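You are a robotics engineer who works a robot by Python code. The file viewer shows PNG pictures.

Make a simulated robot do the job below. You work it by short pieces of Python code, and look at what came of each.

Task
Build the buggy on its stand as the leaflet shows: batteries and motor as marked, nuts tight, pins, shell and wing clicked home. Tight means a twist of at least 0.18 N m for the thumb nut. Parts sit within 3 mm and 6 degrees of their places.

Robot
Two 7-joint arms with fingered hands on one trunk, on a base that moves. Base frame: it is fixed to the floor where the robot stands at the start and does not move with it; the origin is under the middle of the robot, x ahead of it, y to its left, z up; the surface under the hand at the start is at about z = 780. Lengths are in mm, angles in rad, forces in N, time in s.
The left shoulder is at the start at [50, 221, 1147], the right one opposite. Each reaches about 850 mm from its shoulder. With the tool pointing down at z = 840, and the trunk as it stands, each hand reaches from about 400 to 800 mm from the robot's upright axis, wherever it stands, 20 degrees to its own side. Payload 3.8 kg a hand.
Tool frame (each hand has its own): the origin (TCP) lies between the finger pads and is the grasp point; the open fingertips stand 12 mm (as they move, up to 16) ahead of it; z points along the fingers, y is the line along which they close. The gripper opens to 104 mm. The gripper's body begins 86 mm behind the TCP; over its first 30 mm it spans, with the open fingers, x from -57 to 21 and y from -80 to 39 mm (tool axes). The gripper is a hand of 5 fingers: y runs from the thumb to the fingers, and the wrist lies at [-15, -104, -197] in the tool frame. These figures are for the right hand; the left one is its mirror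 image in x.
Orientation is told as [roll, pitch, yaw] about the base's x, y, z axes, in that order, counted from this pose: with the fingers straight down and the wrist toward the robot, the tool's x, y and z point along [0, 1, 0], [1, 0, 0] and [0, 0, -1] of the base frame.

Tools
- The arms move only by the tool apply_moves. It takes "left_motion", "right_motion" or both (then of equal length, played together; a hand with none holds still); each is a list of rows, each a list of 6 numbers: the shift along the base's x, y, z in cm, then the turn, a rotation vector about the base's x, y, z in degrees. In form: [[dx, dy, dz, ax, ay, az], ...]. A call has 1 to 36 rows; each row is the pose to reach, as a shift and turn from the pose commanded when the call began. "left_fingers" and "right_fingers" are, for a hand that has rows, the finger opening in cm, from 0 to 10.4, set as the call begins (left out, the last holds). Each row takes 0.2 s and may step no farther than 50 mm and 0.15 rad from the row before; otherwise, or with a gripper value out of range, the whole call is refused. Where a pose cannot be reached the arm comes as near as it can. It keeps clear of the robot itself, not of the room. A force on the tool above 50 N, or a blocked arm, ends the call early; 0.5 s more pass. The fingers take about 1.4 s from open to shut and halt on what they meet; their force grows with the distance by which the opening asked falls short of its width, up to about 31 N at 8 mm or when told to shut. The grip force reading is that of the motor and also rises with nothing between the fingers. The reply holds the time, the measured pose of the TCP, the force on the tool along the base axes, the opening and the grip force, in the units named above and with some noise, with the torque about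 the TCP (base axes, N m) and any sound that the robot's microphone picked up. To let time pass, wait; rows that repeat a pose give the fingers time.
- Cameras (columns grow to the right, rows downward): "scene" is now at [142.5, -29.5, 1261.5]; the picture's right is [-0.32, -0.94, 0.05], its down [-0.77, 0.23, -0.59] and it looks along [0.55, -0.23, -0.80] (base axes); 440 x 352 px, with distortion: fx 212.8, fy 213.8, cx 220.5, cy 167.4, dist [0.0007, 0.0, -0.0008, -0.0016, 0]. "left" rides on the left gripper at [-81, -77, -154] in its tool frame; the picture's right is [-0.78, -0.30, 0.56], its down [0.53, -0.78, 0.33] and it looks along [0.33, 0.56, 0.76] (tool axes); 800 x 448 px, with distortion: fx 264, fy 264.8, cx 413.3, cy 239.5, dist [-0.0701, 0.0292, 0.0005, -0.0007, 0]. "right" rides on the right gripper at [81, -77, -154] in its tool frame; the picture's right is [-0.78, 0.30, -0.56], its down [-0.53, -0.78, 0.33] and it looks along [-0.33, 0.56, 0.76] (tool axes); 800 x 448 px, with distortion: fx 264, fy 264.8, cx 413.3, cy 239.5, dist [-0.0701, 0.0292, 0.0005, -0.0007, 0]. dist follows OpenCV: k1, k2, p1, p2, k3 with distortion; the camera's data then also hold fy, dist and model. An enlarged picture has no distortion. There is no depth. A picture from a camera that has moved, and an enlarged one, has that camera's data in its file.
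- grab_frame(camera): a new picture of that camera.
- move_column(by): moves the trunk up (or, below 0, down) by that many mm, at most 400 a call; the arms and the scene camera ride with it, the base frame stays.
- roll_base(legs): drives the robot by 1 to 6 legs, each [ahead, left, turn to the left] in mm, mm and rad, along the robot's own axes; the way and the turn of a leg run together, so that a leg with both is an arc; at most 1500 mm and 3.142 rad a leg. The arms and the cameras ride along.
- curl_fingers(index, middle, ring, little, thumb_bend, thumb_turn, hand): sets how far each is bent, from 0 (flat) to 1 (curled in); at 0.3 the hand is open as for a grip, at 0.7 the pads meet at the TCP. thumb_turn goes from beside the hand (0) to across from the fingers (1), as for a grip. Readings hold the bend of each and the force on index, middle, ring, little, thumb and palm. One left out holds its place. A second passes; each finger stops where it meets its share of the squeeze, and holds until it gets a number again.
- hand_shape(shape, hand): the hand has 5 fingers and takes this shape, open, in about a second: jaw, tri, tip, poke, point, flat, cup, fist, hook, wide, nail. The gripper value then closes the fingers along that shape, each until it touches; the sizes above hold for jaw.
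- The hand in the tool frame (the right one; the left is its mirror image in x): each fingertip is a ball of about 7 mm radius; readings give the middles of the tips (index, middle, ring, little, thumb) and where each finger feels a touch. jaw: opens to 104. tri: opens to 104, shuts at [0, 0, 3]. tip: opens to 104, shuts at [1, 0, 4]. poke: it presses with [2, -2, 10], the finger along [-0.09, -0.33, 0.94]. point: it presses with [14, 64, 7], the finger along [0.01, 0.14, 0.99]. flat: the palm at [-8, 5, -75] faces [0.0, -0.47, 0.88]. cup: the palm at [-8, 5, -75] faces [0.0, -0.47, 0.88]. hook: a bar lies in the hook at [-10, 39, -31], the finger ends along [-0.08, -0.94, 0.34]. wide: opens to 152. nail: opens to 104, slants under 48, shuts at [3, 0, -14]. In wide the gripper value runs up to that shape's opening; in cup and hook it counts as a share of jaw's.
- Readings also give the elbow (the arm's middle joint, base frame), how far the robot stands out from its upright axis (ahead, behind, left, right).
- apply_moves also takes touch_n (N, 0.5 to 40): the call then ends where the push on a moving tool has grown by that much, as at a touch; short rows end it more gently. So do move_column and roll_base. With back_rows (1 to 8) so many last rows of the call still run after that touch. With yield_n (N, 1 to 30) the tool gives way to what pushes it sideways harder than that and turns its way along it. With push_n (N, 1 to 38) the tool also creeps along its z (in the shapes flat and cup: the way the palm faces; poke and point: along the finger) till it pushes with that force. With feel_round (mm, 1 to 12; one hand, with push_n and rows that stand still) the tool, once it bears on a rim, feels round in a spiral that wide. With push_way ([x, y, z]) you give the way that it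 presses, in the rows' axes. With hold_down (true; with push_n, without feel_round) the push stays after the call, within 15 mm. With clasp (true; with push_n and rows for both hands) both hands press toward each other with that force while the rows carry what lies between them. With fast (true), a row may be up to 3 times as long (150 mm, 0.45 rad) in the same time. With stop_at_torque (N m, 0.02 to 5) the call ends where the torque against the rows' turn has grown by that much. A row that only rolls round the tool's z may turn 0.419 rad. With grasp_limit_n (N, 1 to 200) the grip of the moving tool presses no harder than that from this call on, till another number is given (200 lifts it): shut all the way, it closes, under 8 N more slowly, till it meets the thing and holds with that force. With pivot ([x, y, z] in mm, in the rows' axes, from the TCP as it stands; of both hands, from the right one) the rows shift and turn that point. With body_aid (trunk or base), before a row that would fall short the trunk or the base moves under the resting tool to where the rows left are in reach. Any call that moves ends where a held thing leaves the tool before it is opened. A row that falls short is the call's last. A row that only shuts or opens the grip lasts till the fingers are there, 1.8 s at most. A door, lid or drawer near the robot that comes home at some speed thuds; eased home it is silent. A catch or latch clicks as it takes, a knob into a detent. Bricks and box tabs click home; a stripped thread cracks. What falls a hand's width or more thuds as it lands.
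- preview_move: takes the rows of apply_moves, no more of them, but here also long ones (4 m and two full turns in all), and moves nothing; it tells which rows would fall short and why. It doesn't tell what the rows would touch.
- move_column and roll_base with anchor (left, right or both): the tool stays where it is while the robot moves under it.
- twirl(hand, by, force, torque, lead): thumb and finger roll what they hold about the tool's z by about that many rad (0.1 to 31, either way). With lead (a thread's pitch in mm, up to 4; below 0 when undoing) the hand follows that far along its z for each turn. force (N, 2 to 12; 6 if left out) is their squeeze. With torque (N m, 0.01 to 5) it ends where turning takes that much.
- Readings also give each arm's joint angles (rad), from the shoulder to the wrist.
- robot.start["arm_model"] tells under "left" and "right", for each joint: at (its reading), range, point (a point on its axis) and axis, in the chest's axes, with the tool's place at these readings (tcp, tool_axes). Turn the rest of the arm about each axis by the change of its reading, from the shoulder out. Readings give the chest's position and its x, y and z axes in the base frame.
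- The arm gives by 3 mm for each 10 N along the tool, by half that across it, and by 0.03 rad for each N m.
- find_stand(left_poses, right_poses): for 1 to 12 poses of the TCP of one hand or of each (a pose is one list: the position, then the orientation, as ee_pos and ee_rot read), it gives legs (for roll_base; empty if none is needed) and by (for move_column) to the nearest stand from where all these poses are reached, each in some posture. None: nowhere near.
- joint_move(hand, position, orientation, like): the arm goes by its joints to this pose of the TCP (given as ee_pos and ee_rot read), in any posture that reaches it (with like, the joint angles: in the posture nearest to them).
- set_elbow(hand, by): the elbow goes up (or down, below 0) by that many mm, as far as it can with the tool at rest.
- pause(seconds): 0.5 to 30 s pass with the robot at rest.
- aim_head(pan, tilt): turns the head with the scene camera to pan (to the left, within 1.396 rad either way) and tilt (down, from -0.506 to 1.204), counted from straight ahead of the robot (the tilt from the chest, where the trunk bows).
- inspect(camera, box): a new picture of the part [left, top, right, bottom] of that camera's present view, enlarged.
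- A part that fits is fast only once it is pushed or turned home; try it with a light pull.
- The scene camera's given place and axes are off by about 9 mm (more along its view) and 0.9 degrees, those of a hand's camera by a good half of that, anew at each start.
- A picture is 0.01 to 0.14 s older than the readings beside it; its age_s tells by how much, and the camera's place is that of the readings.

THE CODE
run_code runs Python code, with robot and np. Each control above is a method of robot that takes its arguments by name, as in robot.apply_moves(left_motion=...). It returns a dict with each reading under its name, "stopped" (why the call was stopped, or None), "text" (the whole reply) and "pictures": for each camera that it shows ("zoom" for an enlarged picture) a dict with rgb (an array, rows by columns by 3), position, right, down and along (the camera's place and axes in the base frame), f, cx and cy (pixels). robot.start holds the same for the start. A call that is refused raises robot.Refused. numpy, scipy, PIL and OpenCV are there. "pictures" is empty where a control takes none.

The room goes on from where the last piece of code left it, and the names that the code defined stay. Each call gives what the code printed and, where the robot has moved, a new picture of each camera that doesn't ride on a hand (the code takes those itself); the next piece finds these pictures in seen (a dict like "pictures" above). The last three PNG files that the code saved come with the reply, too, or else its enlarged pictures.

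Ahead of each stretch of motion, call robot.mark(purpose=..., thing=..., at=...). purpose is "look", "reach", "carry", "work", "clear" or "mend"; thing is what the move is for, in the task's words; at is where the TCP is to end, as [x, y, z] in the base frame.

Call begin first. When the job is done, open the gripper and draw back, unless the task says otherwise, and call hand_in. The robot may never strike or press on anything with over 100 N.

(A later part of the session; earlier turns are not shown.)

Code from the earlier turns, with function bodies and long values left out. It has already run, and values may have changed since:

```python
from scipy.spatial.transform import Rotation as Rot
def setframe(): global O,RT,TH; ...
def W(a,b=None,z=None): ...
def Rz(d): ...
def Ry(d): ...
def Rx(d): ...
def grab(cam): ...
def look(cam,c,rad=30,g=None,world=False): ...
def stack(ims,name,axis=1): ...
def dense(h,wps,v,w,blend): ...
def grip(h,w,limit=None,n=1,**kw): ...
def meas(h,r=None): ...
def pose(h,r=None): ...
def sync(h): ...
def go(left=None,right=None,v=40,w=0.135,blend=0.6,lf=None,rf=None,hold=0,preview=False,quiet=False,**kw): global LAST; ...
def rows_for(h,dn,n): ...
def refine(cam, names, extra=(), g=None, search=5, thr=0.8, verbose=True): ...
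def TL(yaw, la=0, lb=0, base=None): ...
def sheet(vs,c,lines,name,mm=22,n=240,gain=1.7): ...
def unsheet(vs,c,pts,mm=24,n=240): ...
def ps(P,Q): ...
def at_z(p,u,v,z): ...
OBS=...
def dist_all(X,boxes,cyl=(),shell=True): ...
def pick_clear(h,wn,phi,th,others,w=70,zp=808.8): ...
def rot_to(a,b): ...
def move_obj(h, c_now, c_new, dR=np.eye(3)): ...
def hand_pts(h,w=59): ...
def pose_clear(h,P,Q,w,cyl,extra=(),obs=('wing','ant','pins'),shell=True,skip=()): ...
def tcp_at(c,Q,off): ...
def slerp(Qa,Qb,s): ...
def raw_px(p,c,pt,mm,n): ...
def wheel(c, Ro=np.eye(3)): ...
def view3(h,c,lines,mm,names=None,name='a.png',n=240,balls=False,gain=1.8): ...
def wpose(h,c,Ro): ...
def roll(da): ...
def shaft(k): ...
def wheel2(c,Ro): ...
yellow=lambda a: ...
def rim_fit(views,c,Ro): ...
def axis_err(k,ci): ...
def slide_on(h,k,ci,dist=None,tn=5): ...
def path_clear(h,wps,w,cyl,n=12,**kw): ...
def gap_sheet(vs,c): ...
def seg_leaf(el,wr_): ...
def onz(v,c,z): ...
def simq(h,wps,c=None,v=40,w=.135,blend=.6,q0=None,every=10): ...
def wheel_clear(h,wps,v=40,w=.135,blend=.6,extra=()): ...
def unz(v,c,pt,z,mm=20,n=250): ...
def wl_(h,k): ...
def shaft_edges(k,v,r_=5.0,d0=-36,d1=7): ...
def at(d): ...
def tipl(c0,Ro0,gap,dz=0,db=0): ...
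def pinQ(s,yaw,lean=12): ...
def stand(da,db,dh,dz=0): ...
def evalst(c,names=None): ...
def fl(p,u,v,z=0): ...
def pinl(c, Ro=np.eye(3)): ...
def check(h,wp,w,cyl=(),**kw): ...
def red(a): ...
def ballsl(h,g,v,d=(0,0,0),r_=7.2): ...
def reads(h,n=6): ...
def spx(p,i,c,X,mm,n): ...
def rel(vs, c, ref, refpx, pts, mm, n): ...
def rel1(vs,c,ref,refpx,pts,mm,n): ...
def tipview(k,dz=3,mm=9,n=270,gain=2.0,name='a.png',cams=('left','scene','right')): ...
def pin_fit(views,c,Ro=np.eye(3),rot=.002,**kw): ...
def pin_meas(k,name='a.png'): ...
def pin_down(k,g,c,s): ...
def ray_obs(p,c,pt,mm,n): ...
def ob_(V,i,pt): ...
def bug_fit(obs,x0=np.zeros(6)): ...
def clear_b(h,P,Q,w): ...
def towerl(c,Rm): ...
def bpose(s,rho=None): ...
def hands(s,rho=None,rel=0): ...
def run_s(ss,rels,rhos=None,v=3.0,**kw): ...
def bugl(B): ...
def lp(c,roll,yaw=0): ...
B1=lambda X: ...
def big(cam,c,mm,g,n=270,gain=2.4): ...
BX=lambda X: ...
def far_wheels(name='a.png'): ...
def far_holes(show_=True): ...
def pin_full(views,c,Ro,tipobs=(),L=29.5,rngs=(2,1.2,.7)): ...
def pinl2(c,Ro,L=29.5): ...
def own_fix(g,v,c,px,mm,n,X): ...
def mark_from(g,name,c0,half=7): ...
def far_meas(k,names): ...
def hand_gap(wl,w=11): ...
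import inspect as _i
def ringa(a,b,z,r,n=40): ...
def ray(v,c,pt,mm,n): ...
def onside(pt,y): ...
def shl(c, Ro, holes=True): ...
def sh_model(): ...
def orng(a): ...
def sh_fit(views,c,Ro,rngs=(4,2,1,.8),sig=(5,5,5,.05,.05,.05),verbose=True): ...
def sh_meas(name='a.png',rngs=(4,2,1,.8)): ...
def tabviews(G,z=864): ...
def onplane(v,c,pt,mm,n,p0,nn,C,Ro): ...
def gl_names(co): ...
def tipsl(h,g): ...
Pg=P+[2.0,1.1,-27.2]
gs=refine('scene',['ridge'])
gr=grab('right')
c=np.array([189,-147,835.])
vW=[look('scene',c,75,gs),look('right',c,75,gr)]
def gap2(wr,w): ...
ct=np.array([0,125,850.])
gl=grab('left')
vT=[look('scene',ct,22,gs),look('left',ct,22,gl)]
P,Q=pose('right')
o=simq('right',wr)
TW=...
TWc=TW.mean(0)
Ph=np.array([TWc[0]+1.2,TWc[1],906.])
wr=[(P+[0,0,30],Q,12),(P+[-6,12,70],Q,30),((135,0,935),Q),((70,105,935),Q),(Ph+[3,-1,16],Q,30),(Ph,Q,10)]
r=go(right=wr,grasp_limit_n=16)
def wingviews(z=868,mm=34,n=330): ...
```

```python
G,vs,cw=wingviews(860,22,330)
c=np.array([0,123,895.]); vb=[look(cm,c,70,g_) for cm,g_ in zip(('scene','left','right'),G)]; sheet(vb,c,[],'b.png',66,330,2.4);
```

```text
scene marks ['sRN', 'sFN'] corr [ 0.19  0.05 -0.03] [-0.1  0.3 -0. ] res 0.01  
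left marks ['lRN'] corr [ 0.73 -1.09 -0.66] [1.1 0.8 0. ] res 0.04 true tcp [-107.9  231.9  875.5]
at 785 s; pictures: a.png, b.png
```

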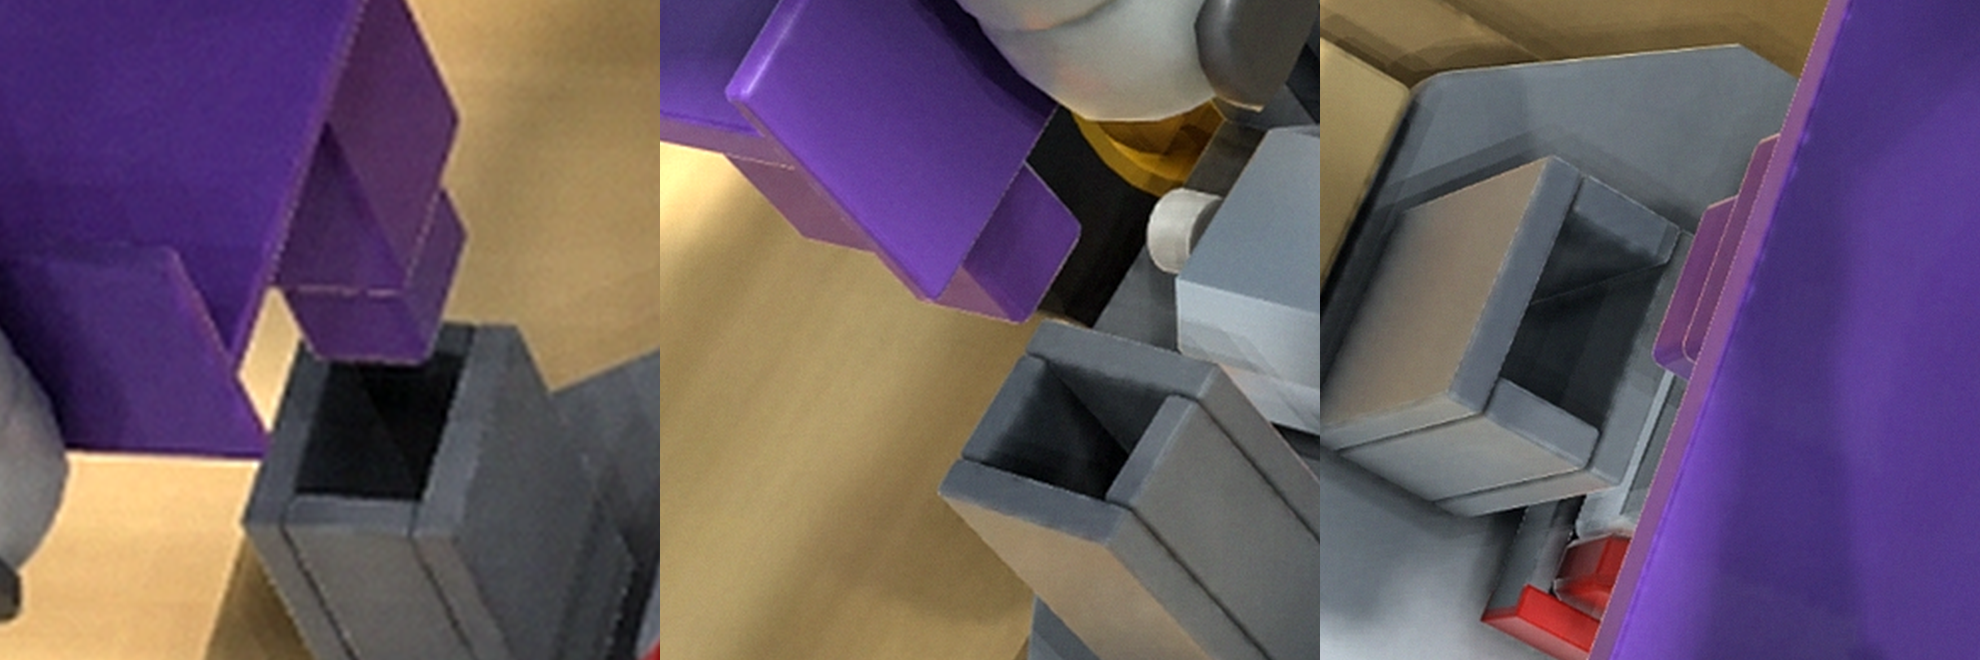

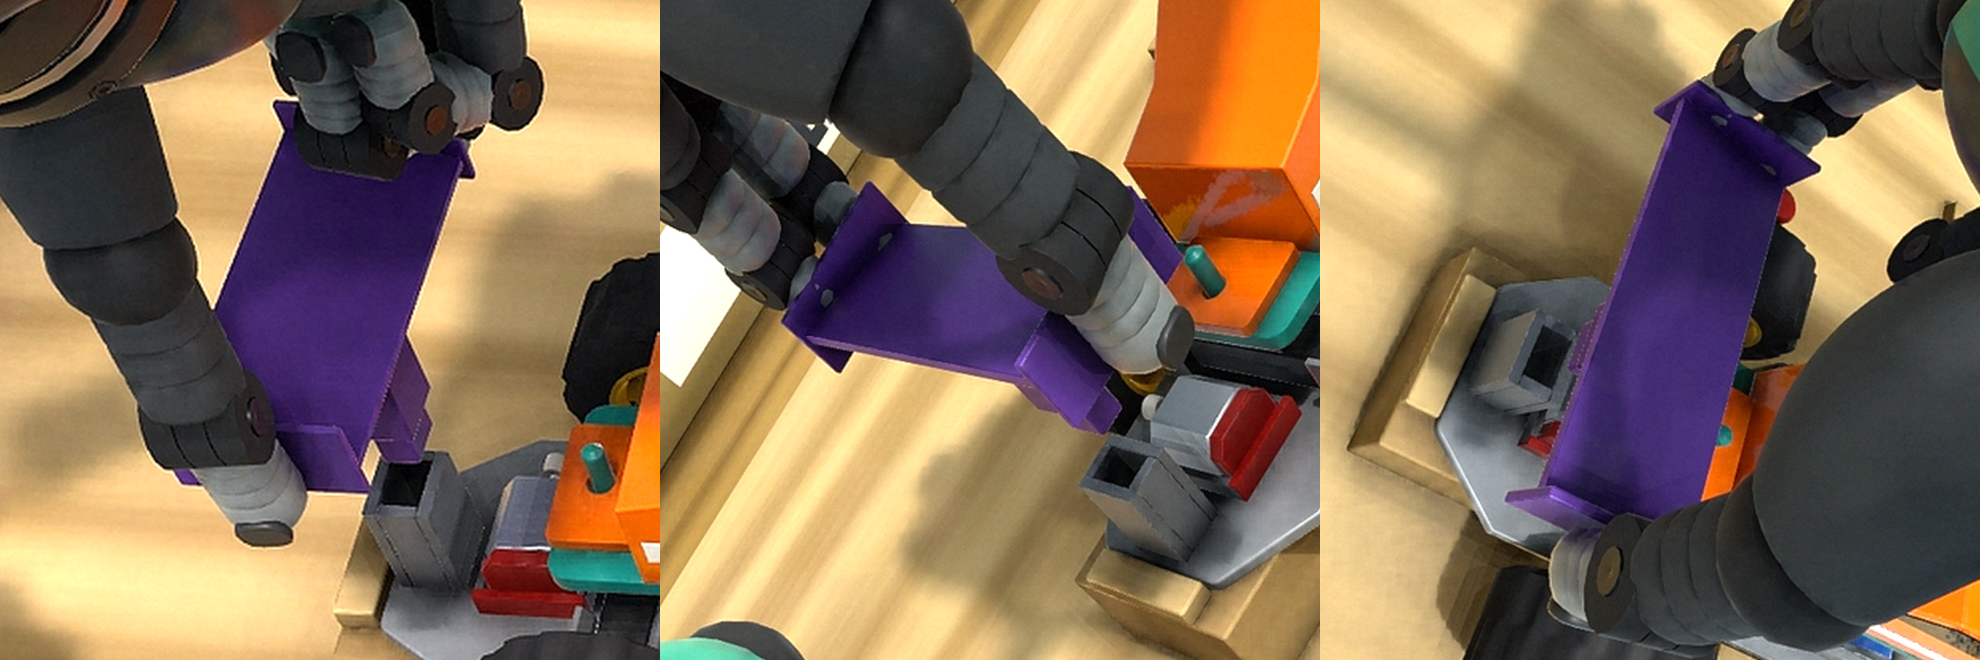

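```python
ref=TW[3]; rp=[(243,522),(1112,544),(1450,395)]
Z={}
for k,p in {'tenN+':[(317,360),(1025,322),(1652,358)],'tenN+2':[(317,360),(1025,322),None],'tenN-':[(428,366),(1081,228),None],'mouthN+':[(296,493),(1106,500),(1497,378)],'mouthN-':[(420,502),(1168,397),None],'mouthF+':[None,(972,459),(1565,205)],'mouthF-':[None,(1045,359),(1665,258)],'outF-':[(517,326),(1044,320),(1694,233)],'plateN+b':[None,(930,303),None]}.items():
    if sum(x is not None for x in p)>1: print(k,end=' '); Z[k]=rel(vs,cw,ref,rp,p,22,330)
zt=Z['tenN+2'][2]
print('tenon F- (scene)',unz(vs[0],cw,(467,235),zt,22,330).round(1),'N-',unz(vs[0],cw,(428,366),zt,22,330).round(1),'F+ (right)',unz(vs[2],cw,(1708,207),zt,22,330).round(1),'N+',unz(vs[2],cw,(1652,358),zt,22,330).round(1))
c=np.array([0,123,895.]); rp2=[(362,515),(1137,496),(1503,372)]
for k,p in {'fT+':[(273,102),(782,318),(1700,81)],'fT-':[(465,142),(868,182),(1820,168)],'fB+':[None,(838,373),(1654,111)],'nT+':[None,(1015,365),(1549,487)],'nB+':[(183,484),(1080,431),(1506,495)],'nT-':[(344,428),(1129,186),None]}.items():
    print(k,end=' '); Z[k]=rel(vb,c,ref,rp2,p,66,330)
```

```text
tenN+ [ -6.04 122.03 861.62] res px [[-1.7, -3.9], [3.5, 3.2], [2.1, 0.6]]
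tenN+2 [ -6.14 121.95 861.75] res px [[-1.5, -4.0], [4.0, 1.2]]
tenN- [ -5.98 114.7  861.72] res px [[-1.8, -5.1], [5.0, 1.5]]
mouthN+ [ -8.29 127.01 849.76] res px [[-2.1, 0.4], [1.8, 1.2], [2.9, -1.5]]
mouthN- [ -8.   118.73 849.59] res px [[-1.0, -3.2], [3.1, 1.0]]
mouthF+ [  3.54 128.04 851.84] res px [[-1.1, 3.2], [3.0, 1.4]]
mouthF- [  4.19 119.08 850.52] res px [[-1.0, 3.3], [2.9, 1.3]]
outF- [  7.71 116.27 848.99] res px [[-3.5, -0.3], [0.5, 12.7], [13.7, 2.0]]
tenon F- (scene) [  5.8 115.  861.8] N- [ -5.4 114.9 861.8] F+ (right) [  7.1 122.9 861.8] N+ [ -3.8 122.7 861.8]
fT+ [ 42.4 139.4 912.8] res px [[-2.8, 1.7], [4.8, -6.1], [-2.6, -6.0]]
fT- [ 43.25 103.43 909.46] res px [[-9.7, -17.5], [17.7, -2.1], [-5.3, -1.7]]
fB+ [ 38.2  141.27 898.79] res px [[1.8, -7.6], [-7.0, -3.0]]
nT+ [-41.4  139.88 914.75] res px [[1.0, -4.0], [-3.9, -1.7]]
nB+ [-42.11 139.17 896.93] res px [[0.1, -0.4], [2.1, -6.8], [-6.8, -2.6]]
nT- [-39.18 103.73 912.57] res px [[-0.2, -0.4], [0.4, 0.1]]
at 785 s; pictures: none, as the robot has not moved
```

```python
def boxfe(lo,hi):
    import itertools
    V=np.array(list(itertools.product(*zip(lo,hi))),float); F=[[V[i] for i in f] for f in ((0,1,3,2),(4,5,7,6),(0,1,5,4),(2,3,7,6),(0,2,6,4),(1,3,7,5))]
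    E=[(V[i],V[j],None) for i in range(8) for j in range(i+1,8) if (V[i]!=V[j]).sum()==1]; return F,E
def purp(a): return (a[...,2]-a[...,1])/(a[...,2]+a[...,1]+15)
src=_i.getsource(sh_fit).replace('def sh_fit(views,c,Ro,','def gen_fit(views,c,Ro,SHF,SHE,orng,').replace('ins<.22 or out>.17 or ins-out<.13','ins<.2 or out>.13').replace("print('shell'","print('fit'")
exec(src,globals())
def wing_model(ob=-5,strut=False,hs=44,hc=18,hh=8):
    F,E=[],[]
    for s in (-1,1):
        f,e=boxfe((min(s*hs,s*(hs-2)),-hc,-hh),(max(s*hs,s*(hs-2)),hc,hh)); F+=f; E+=e
    for dz in (-1.2,1.2): F.append([(-43,17.3,3.5+dz),(43,17.3,3.5+dz),(43,-17.3,-3.5+dz),(-43,-17.3,-3.5+dz)])
    f,e=boxfe((-8,ob-4,-34),(8,ob+4,0)); F+=f; f2,e2=boxfe((-6,ob-3.8,-44),(6,ob+3.8,-34)); F+=f2
    if strut: E+=e+e2
    return F,E
def wl_(c,Ro,E): return [W(c+np.array([A,B])@Ro.T) for A,B,_ in E]
WF,WE=wing_model(); c=np.array([0,123,895.])
fits=[gen_fit([v],[0.8,121.6,904.6],Ry(1.5)@Rx(3),WF,WE,purp,rngs=(2.5,1.5,1,.8),sig=(2,2,2,.05,.05,.05)) for v in vb]
fa=gen_fit(vb[:2],[0.8,121.6,904.6],Ry(1.5)@Rx(3),WF,WE,purp,rngs=(2.5,1.5,1,.8),sig=(2,2,2,.05,.05,.05))
stack([sheet([v],c,wl_(*f_,wing_model(strut=True)[1]),None,62,330,2.4) for v,f_ in zip(vb,fits)],'a.png')
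```

```text
fit [  1.21 121.52 905.16] rpy [0.88 1.92 1.41] n [20] med 0.02
fit [  3.01 120.77 902.81] rpy [-0.73  1.19  0.69] n [61] med 0.16
fit [  4.27 120.54 900.79] rpy [-0.34  0.05  1.09] n [44] med 0.1
fit [  3.7  120.47 902.44] rpy [-0.42  1.06  0.83] n [10, 61] med 0.11
at 785 s; pictures: a.png
```

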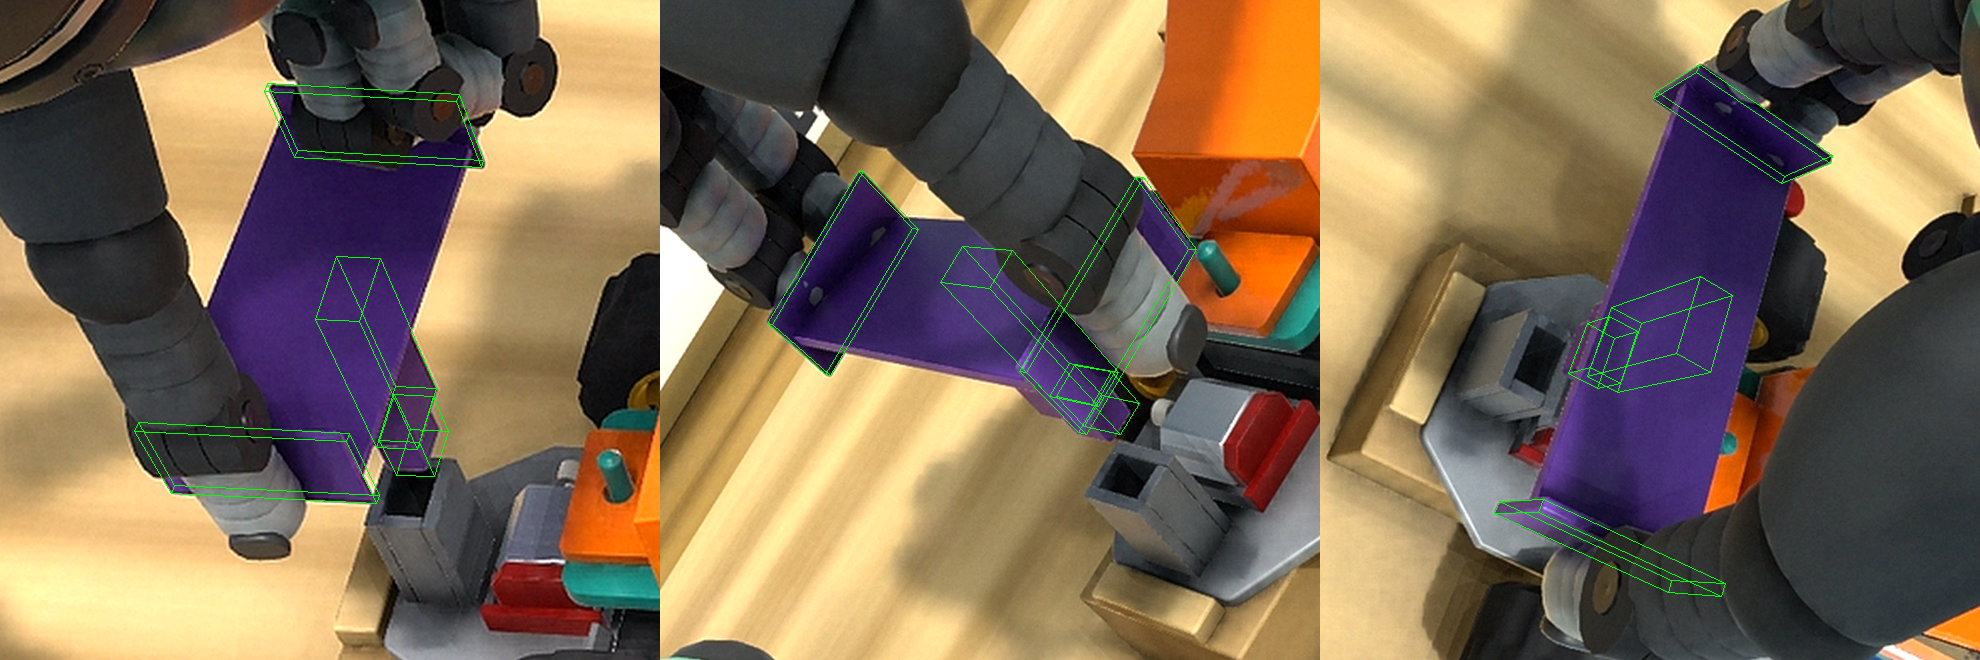

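```python
tn=np.array([-0.2,118.4,861.7]); dR=Rz(-0.8)@Ry(-1.3)
P1,Q1=move_obj('right',tn,np.array([TWc[0],TWc[1],852.3]),dR); print(P1-pose('right')[0])
robot.mark(purpose='carry',thing='wing into the rear tower',at=W(P1-[0,0,12]).tolist())
r=go(right=[(P1+[0,0,4],Q1,4),(P1,Q1,3)],blend=.3)
G,vs,cw=wingviews(853,16,330)
```

```text
[-2.41206596  4.37105855 -9.41748255]
t 785.8 stopped: None
right T [ -1.2 126.5 897.2] yaw -1.0 z [ 0.024 -0.001 -1.   ] F [ 0.5  0.3 -0.5] M [-0.02 -0.01 -0.02] w 82.1 gf 16.3 ff [8.9, 6.9, 0.0, 0.0, 15.7, 0.1]
   q [ 1.57  0.03 -1.6   1.58  0.78 -1.69  1.78] el [ -68. -212. 1105.] tips [9.3, 48.8, 3.6] [0.6, -49.4, 2.6]
  > right_touch: [[8.4, 44.1, 2.1], [-8.5, 44.4, 4.5], -, -, [0.2, -44.0, 2.8]]
scene marks ['sRN', 'sFN'] corr [0.17 0.04 0.01] [-0.1  0.3 -0. ] res 0.01  
left marks ['lRN'] corr [ 0.72 -1.08 -0.65] [1.1 0.8 0. ] res 0.04 true tcp [-107.9  232.   875.5]
at 786 s; pictures: scene, a.png
```

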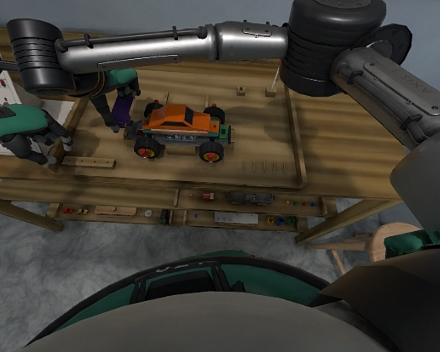

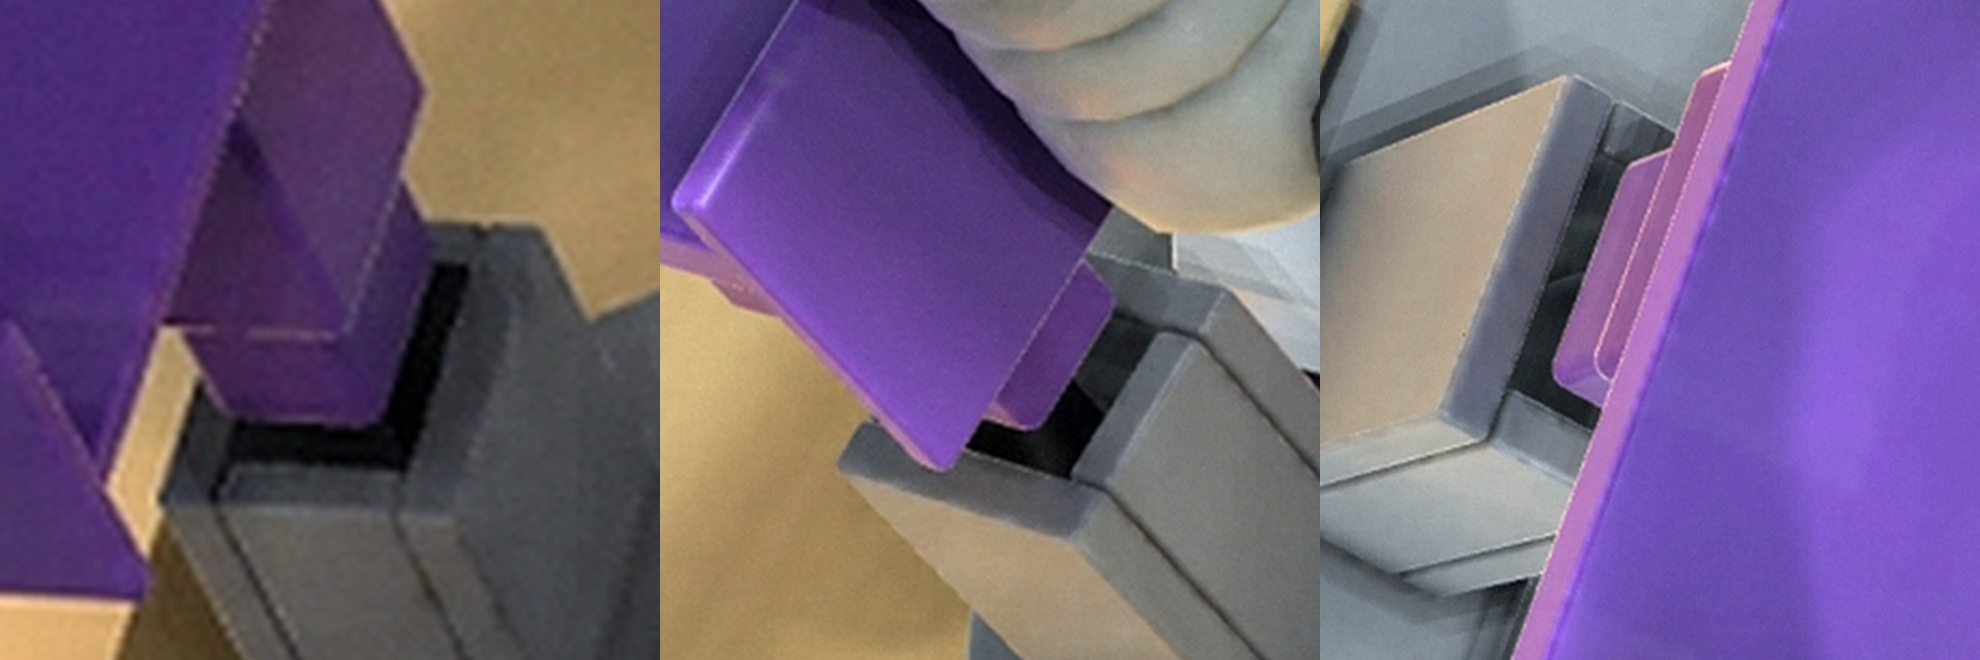

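```python
rp=[(160,503),(1078,541),(1440,420)]
for k,p in {'tenN+':[(229,418),(1038,433),(1550,380)],'tenN-':[(383,425),(1118,303),None],'mouthN+':[(232,462),(1070,480),(1506,390)],'mouthN-':[(405,472),(1159,330),None]}.items():
    print(k,end=' '); Z[k]=rel(vs,cw,ref,rp,p,16,330)
print((Z['tenN+']-Z['mouthN+']).round(2),(Z['tenN-']-Z['mouthN-']).round(2))
```

```text
tenN+ [ -7.66 126.36 852.51] res px [[-1.1, -0.9], [1.9, 0.4], [0.7, -0.8]]
tenN- [ -7.45 119.   852.43] res px [[-0.4, -1.2], [1.2, 0.4]]
mouthN+ [ -8.13 127.04 849.69] res px [[-0.5, -0.5], [0.4, 1.7], [1.7, 0.2]]
mouthN- [ -8.2  118.61 849.92] res px [[-0.8, -2.3], [2.2, 0.7]]
[ 0.48 -0.69  2.82] [0.75 0.39 2.5 ]
at 786 s; pictures: none, as the robot has not moved
```

```python
P,Q=pose('right')
r=go(right=[(P+[0,0.1,-9],Q,2.5)],blend=.3,touch_n=3)
G,vs,cw=wingviews(853,16,330)
```

```text
t 787.1 stopped: stopped in row 4 (right hand): the force on the tool changed by as much as was asked; the commanded pose now lies on the row's line, as far along as the tool got
right T [ -1.9 125.5 893.7] yaw -1.0 z [ 0.024  0.001 -1.   ] F [-0.3 -1.   0.9] M [ 0.    0.   -0.05] w 82.0 gf 15.8 ff [9.0, 6.8, 0.1, 0.0, 15.9, 0.1]
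   q [ 1.56  0.03 -1.6   1.58  0.77 -1.69  1.78] el [ -68. -213. 1102.] tips [9.2, 47.5, 4.0] [0.6, -49.4, 2.6]
  > right_touch: [[8.6, 43.8, 1.8], [-8.8, 44.2, 3.4], -, -, [0.4, -43.6, 1.3]]
  > stopped in row 4 (right hand): the force on the tool changed by as much as was asked; the commanded pose now lies on the row's line, as far along as the tool got
scene marks ['sRN', 'sFN'] corr [ 0.15  0.06 -0.02] [-0.1  0.3  0. ] res 0.01  
left marks ['lRN'] corr [ 0.73 -1.06 -0.65] [1.1 0.8 0. ] res 0.03 true tcp [-108.   231.9  875.4]
at 787 s; pictures: scene, a.png
```

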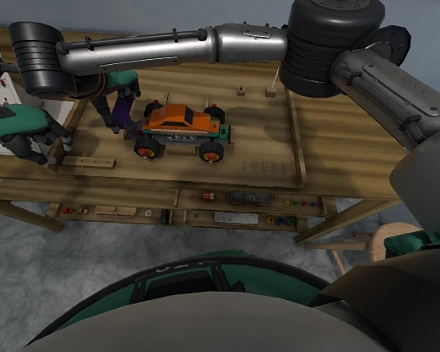

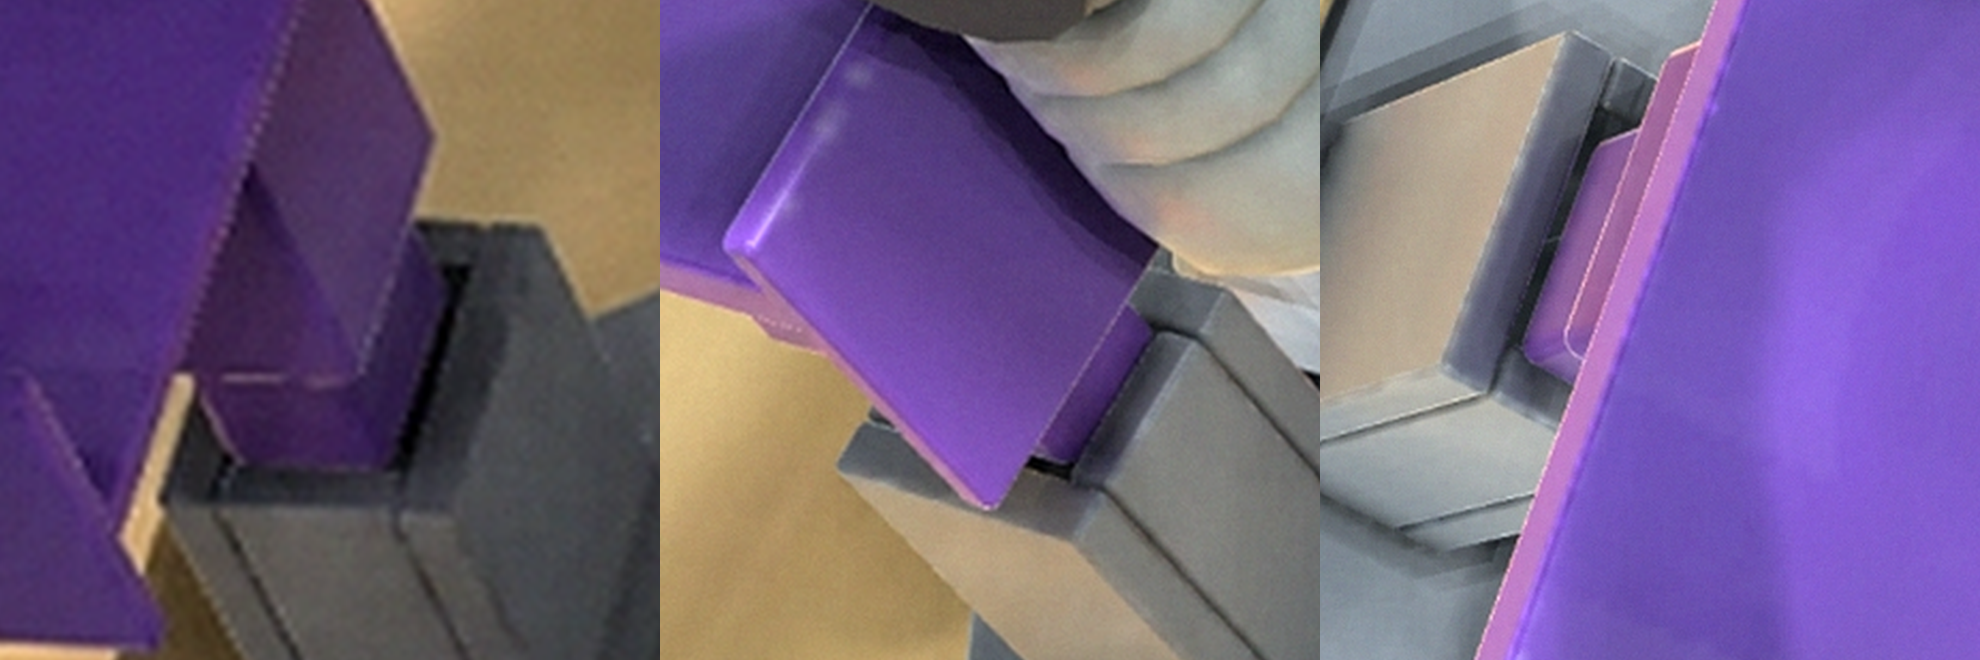

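```python
rp=[(160,503),(1078,541),(1443,370)]
for k,p in {'tenN+':[(240,464),(1072,464),(1521,356)],'tenF+':[None,None,(1596,146)]}.items():
    if k=='tenN+': Z[k]=rel(vs,cw,ref,rp,p,16,330)
d0=unz(vs[2],cw,(1443,370),849.8,16,330)-ref
print([(unz(vs[2],cw,p,849.9,16,330)-d0).round(1) for p in ((1521,356),(1596,146),(1506,343),(1598,108))])
P,Q=pose('right')
r=go(right=[(P+[1.0,0.3,0],Q,1.0),(P+[1.0,0.3,-7],Q,2.2)],blend=.25,touch_n=3.5)
G,vs,cw=wingviews(853,16,330)
```

```text
[ -8.64 126.43 850.34] res px [[-3.1, -2.0], [4.9, 1.2], [2.4, -2.4]]
[array([ -8.6, 126.3, 849.8]), array([  2.6, 126.4, 849.8]), array([ -8.4, 127.3, 849.8]), array([  4.4, 127.1, 849.8])]
t 788.4 stopped: None
right T [ -0.  125.5 886.8] yaw -1.0 z [ 0.024 -0.001 -1.   ] F [-0.5 -0.6  0.4] M [-0.01  0.02  0.01] w 82.0 gf 16.1 ff [8.6, 6.9, 0.0, 0.0, 16.3, 0.0]
   q [ 1.55  0.03 -1.61  1.57  0.76 -1.68  1.78] el [ -68. -211. 1099.] tips [9.2, 47.5, 4.0] [0.6, -49.4, 2.6]
  > right_touch: [[9.2, 44.5, 1.7], [-8.6, 43.6, 3.8], -, -, [0.3, -43.7, 2.4]]
scene marks ['sRN', 'sFN'] corr [ 0.19  0.06 -0.03] [-0.1  0.3 -0.1] res 0.01  
left marks ['lRN'] corr [ 0.71 -1.06 -0.64] [1.1 0.8 0. ] res 0.03 true tcp [-108.   232.   875.5]
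at 788 s; pictures: scene, a.png
```

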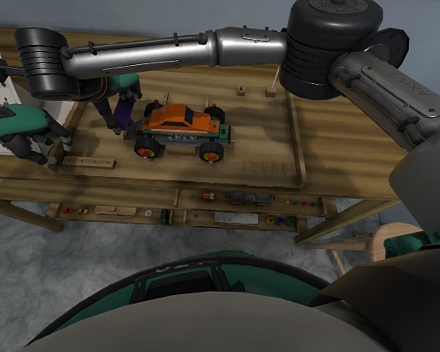

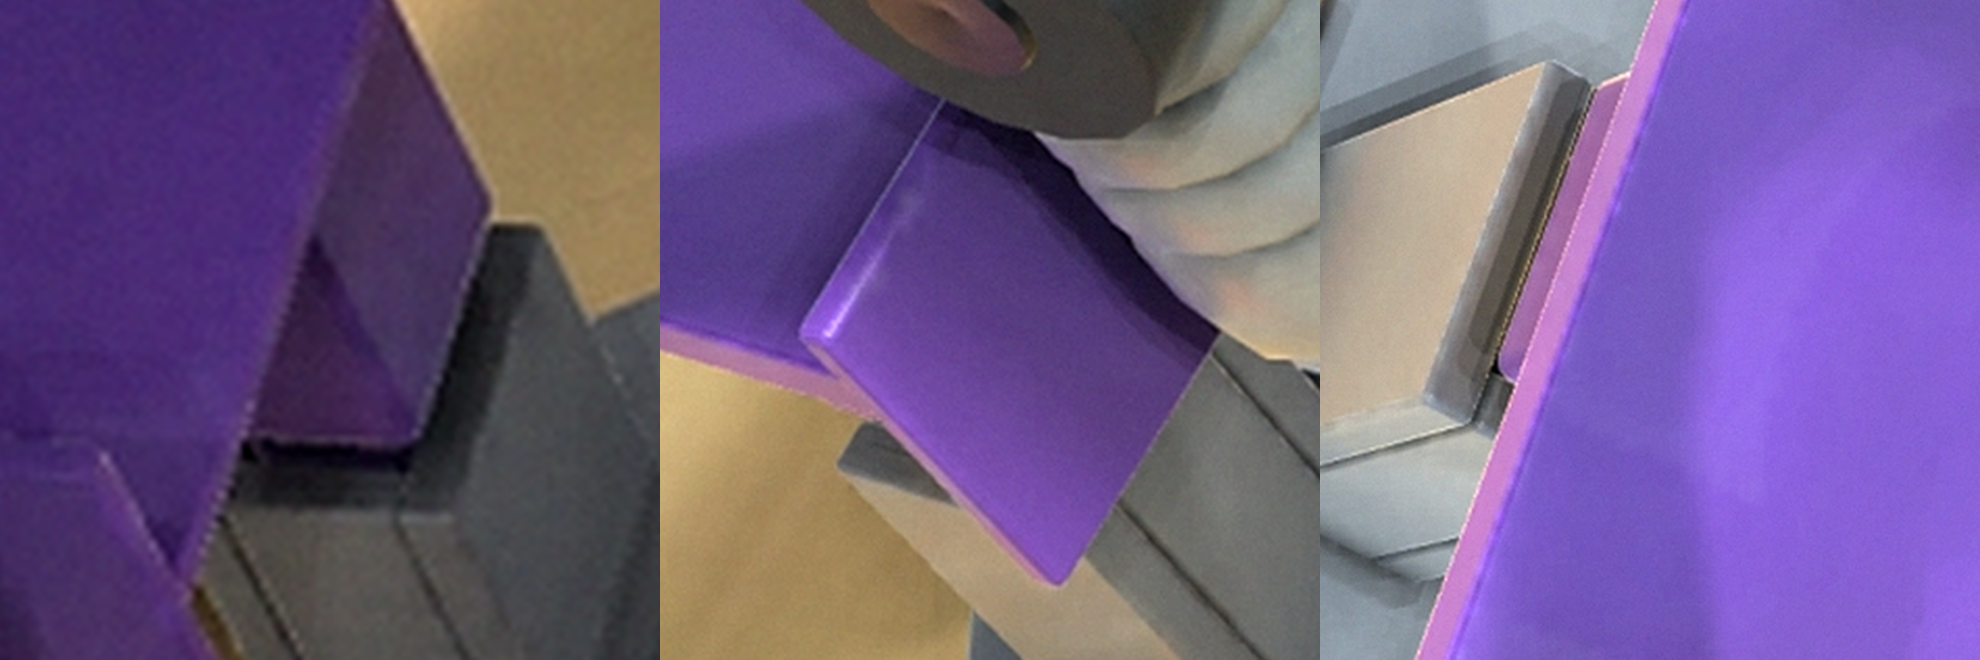

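```python
P,Q=pose('right')
robot.mark(purpose='work',thing='press the wing home',at=W(P+[0,0,-3]).tolist())
r=go(right=[(P+[-0.4,-0.2,-14],Q,1.5)],blend=.3,touch_n=17,grasp_limit_n=24)
G,vs,cw=wingviews(853,16,330)
```

```text
t 790.9 stopped: stopped in row 10 (right hand): the force on the tool changed by as much as was asked; the commanded pose now lies on the row's line, as far along as the tool got
right T [ -1.9 126.3 885.7] yaw -0.8 z [ 0.027 -0.    -1.   ] F [1.  0.1 1.9] M [-0.   -0.05  0.18] w 81.1 gf 24.0 ff [12.5, 12.4, 0.0, 0.0, 23.5, 0.0]
   q [ 1.54  0.02 -1.61  1.57  0.75 -1.68  1.78] el [ -70. -215. 1099.] tips [9.2, 47.5, 4.0] [0.0, -48.2, 3.2]
  > right_touch: [[8.8, 44.6, 2.7], [-9.1, 45.1, 3.1], -, -, [-0.1, -42.9, 2.4]]
  > heard: snap
  > stopped in row 10 (right hand): the force on the tool changed by as much as was asked; the commanded pose now lies on the row's line, as far along as the tool got
scene marks ['sRN', 'sFN'] corr [ 0.8  -0.23 -0.24] [ 0.5  1.4 -4.2] res 0.21  
left marks ['lRN'] corr [ 0.96 -1.29 -0.77] [1.3 1.  0. ] res 0.04 true tcp [-108.1  230.7  875.5]
at 791 s; pictures: scene, a.png
```

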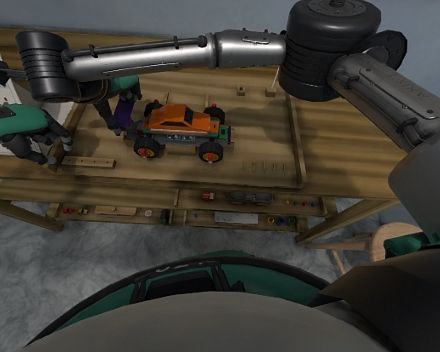

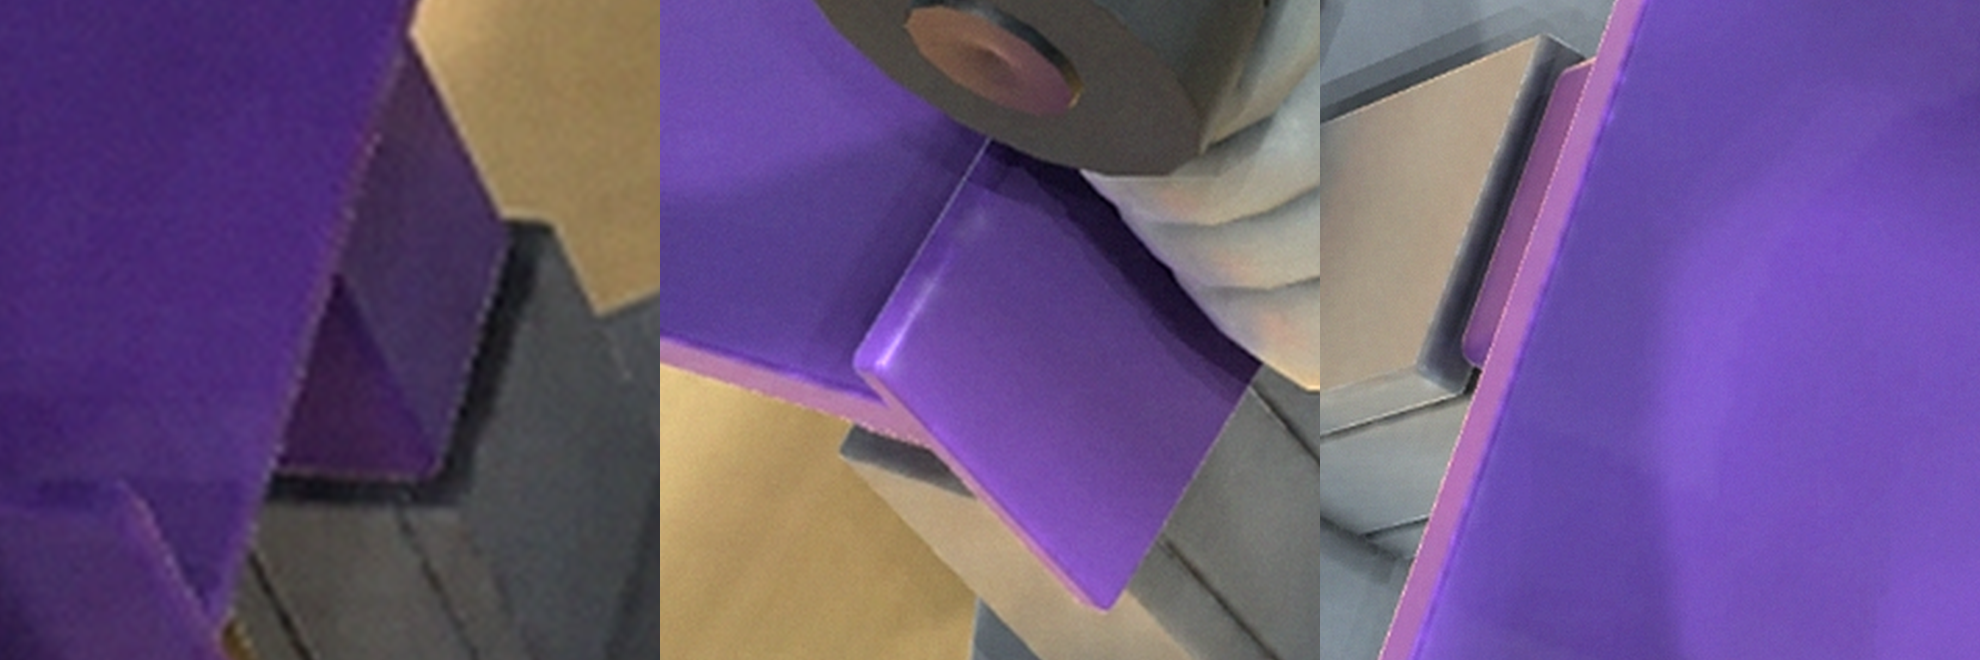

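```python
P,Q=pose('right')
robot.mark(purpose='work',thing='light pull on the wing',at=W(P+[0,0,1]).tolist())
r=go(right=[(P+[0,0,2.2],Q,2)],blend=.2,hold=2)
G,vs,cw=wingviews(853,16,330)
```

```text
t 792.4 stopped: None
right T [ -1.5 126.1 886.1] yaw -0.7 z [ 0.026 -0.004 -1.   ] F [ 0.7 -0.2 -3.8] M [-0.01 -0.08  0.12] w 81.1 gf 23.8 ff [12.1, 11.8, 0.0, 0.1, 23.4, 0.1]
   q [ 1.54  0.03 -1.61  1.57  0.75 -1.68  1.78] el [ -70. -215. 1099.] tips [9.2, 47.5, 4.0] [0.0, -48.2, 3.2]
  > right_touch: [[8.6, 44.9, 3.4], [-9.2, 45.9, 4.0], -, -, [0.3, -42.6, 2.2]]
scene marks ['sRN', 'sFN'] corr [ 0.99 -0.33 -0.47] [ 0.7  1.6 -6.1] res 0.25  
left marks ['lRN'] corr [ 1.17 -1.41 -0.86] [1.4 1.1 0.1] res 0.04 true tcp [-107.9  230.7  875.2]
at 792 s; pictures: scene, a.png
```

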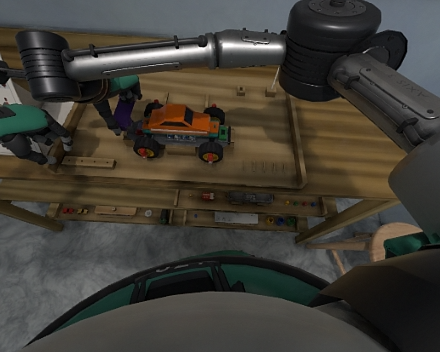

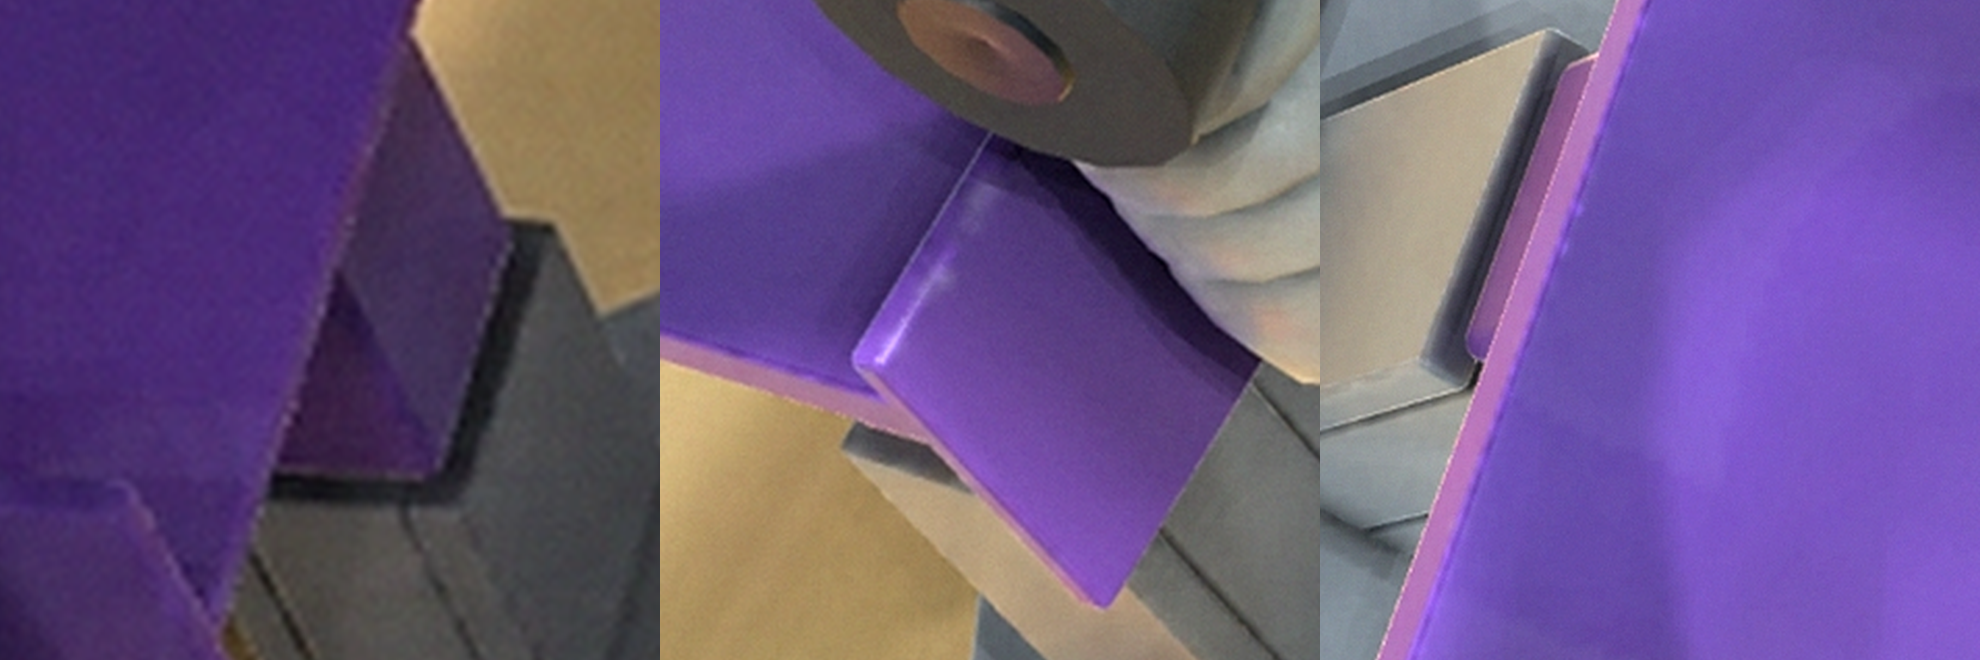

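```python
OBS['wing']=[((-46,107,872),(44,146,892)),((-10,117,850),(8,129,880)),((175,-160,790),(203,-136,812))]
robot.mark(purpose='clear',thing='wing',at=W(pose('right')[0]+[0,0,45]).tolist())
r=grip('right',104); sync('right')
P,Q=pose('right'); Qa=TL(90); Ph=np.array([191,-241,932.])
wr=[(P+[0,0,28],Q,16),(P+[6,-8,60],TL(4)),((105,-50,965),TL(48)),(Ph+[-6,12,22],TL(86)),(Ph,Qa,14)]
ok=check('right',wr,104)
for yaw in (150,165,180):
    o=simq('right',wr+[(Ph+[0,0,20],Qa),((110,-80,1000),TL((90+yaw)/2)),((31,51,965),TL(yaw)),((31,51,925),TL(yaw))]); print(yaw,round(min(x[3] for x in o),2),round(max(x[2] for x in o),1),o[-1][1].round(2),o[-1][4].round())
if ok:
    robot.mark(purpose='reach',thing='antenna',at=W(Ph-[0,0,30]).tolist())
    r=go(right=wr)
    gs=refine('scene',['ridge']); gr=grab('right'); c=np.array([191,-241,855.]); vA=[look('scene',c,75,gs),look('right',c,75,gr)]
    sheet(vA,c,[],'a.png',65,450,2.0)
```

```text
t 794.1 stopped: None
right T [ -1.1 126.3 886.1] yaw -1.0 z [ 0.022 -0.    -1.   ] F [-1.3  0.4  0.2] M [ 0.03 -0.03  0.  ] w 102.5 gf 0.1 ff [0.0, 0.1, 0.0, 0.1, 0.1, 0.0]
   q [ 1.54  0.02 -1.61  1.57  0.75 -1.68  1.78] el [ -69. -212. 1099.] tips [9.5, 59.5, 2.5] [-0.4, -59.0, 2.2]
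right err 0.0 margin 0.38 [ 1.37  0.87 -1.06  1.15  1.86 -1.42 -1.14] [-102. -458. 1095.] [(6.5, 5), (15.2, 5), (43.2, 6), (44.3, 6), (49.1, 5)]
150 0.38 0.0 [ 1.56  0.18 -1.4   1.03  2.01 -1.6  -1.53] [ -57. -260. 1112.]
165 0.25 0.0 [ 1.62  0.06 -1.5   0.84  2.09 -1.74 -1.82] [ -63. -224. 1128.]
180 0.11 0.0 [ 1.67 -0.07 -1.61  0.65  2.12 -1.88 -2.11] [ -76. -186. 1139.]
t 798.1 stopped: None
right T [ 190.6 -241.   933.3] yaw 90.1 z [ 0.001  0.003 -1.   ] F [ 0.8  0.3 -0.8] M [-0.02  0.02 -0.02] w 102.4 gf 0.1 ff [0.1, 0.0, 0.0, 0.1, 0.1, 0.0]
   q [ 1.47  0.91 -1.24  1.16  1.97 -1.36 -1.16] el [-103. -464. 1113.] tips [7.7, 59.0, 2.9] [-0.4, -59.0, 2.2]
scene marks ['ridge'] corr [ 0.15  0.06 -0.04] [-0.1  0.3  0. ] res 0.01
at 798 s; pictures: scene, a.png
```

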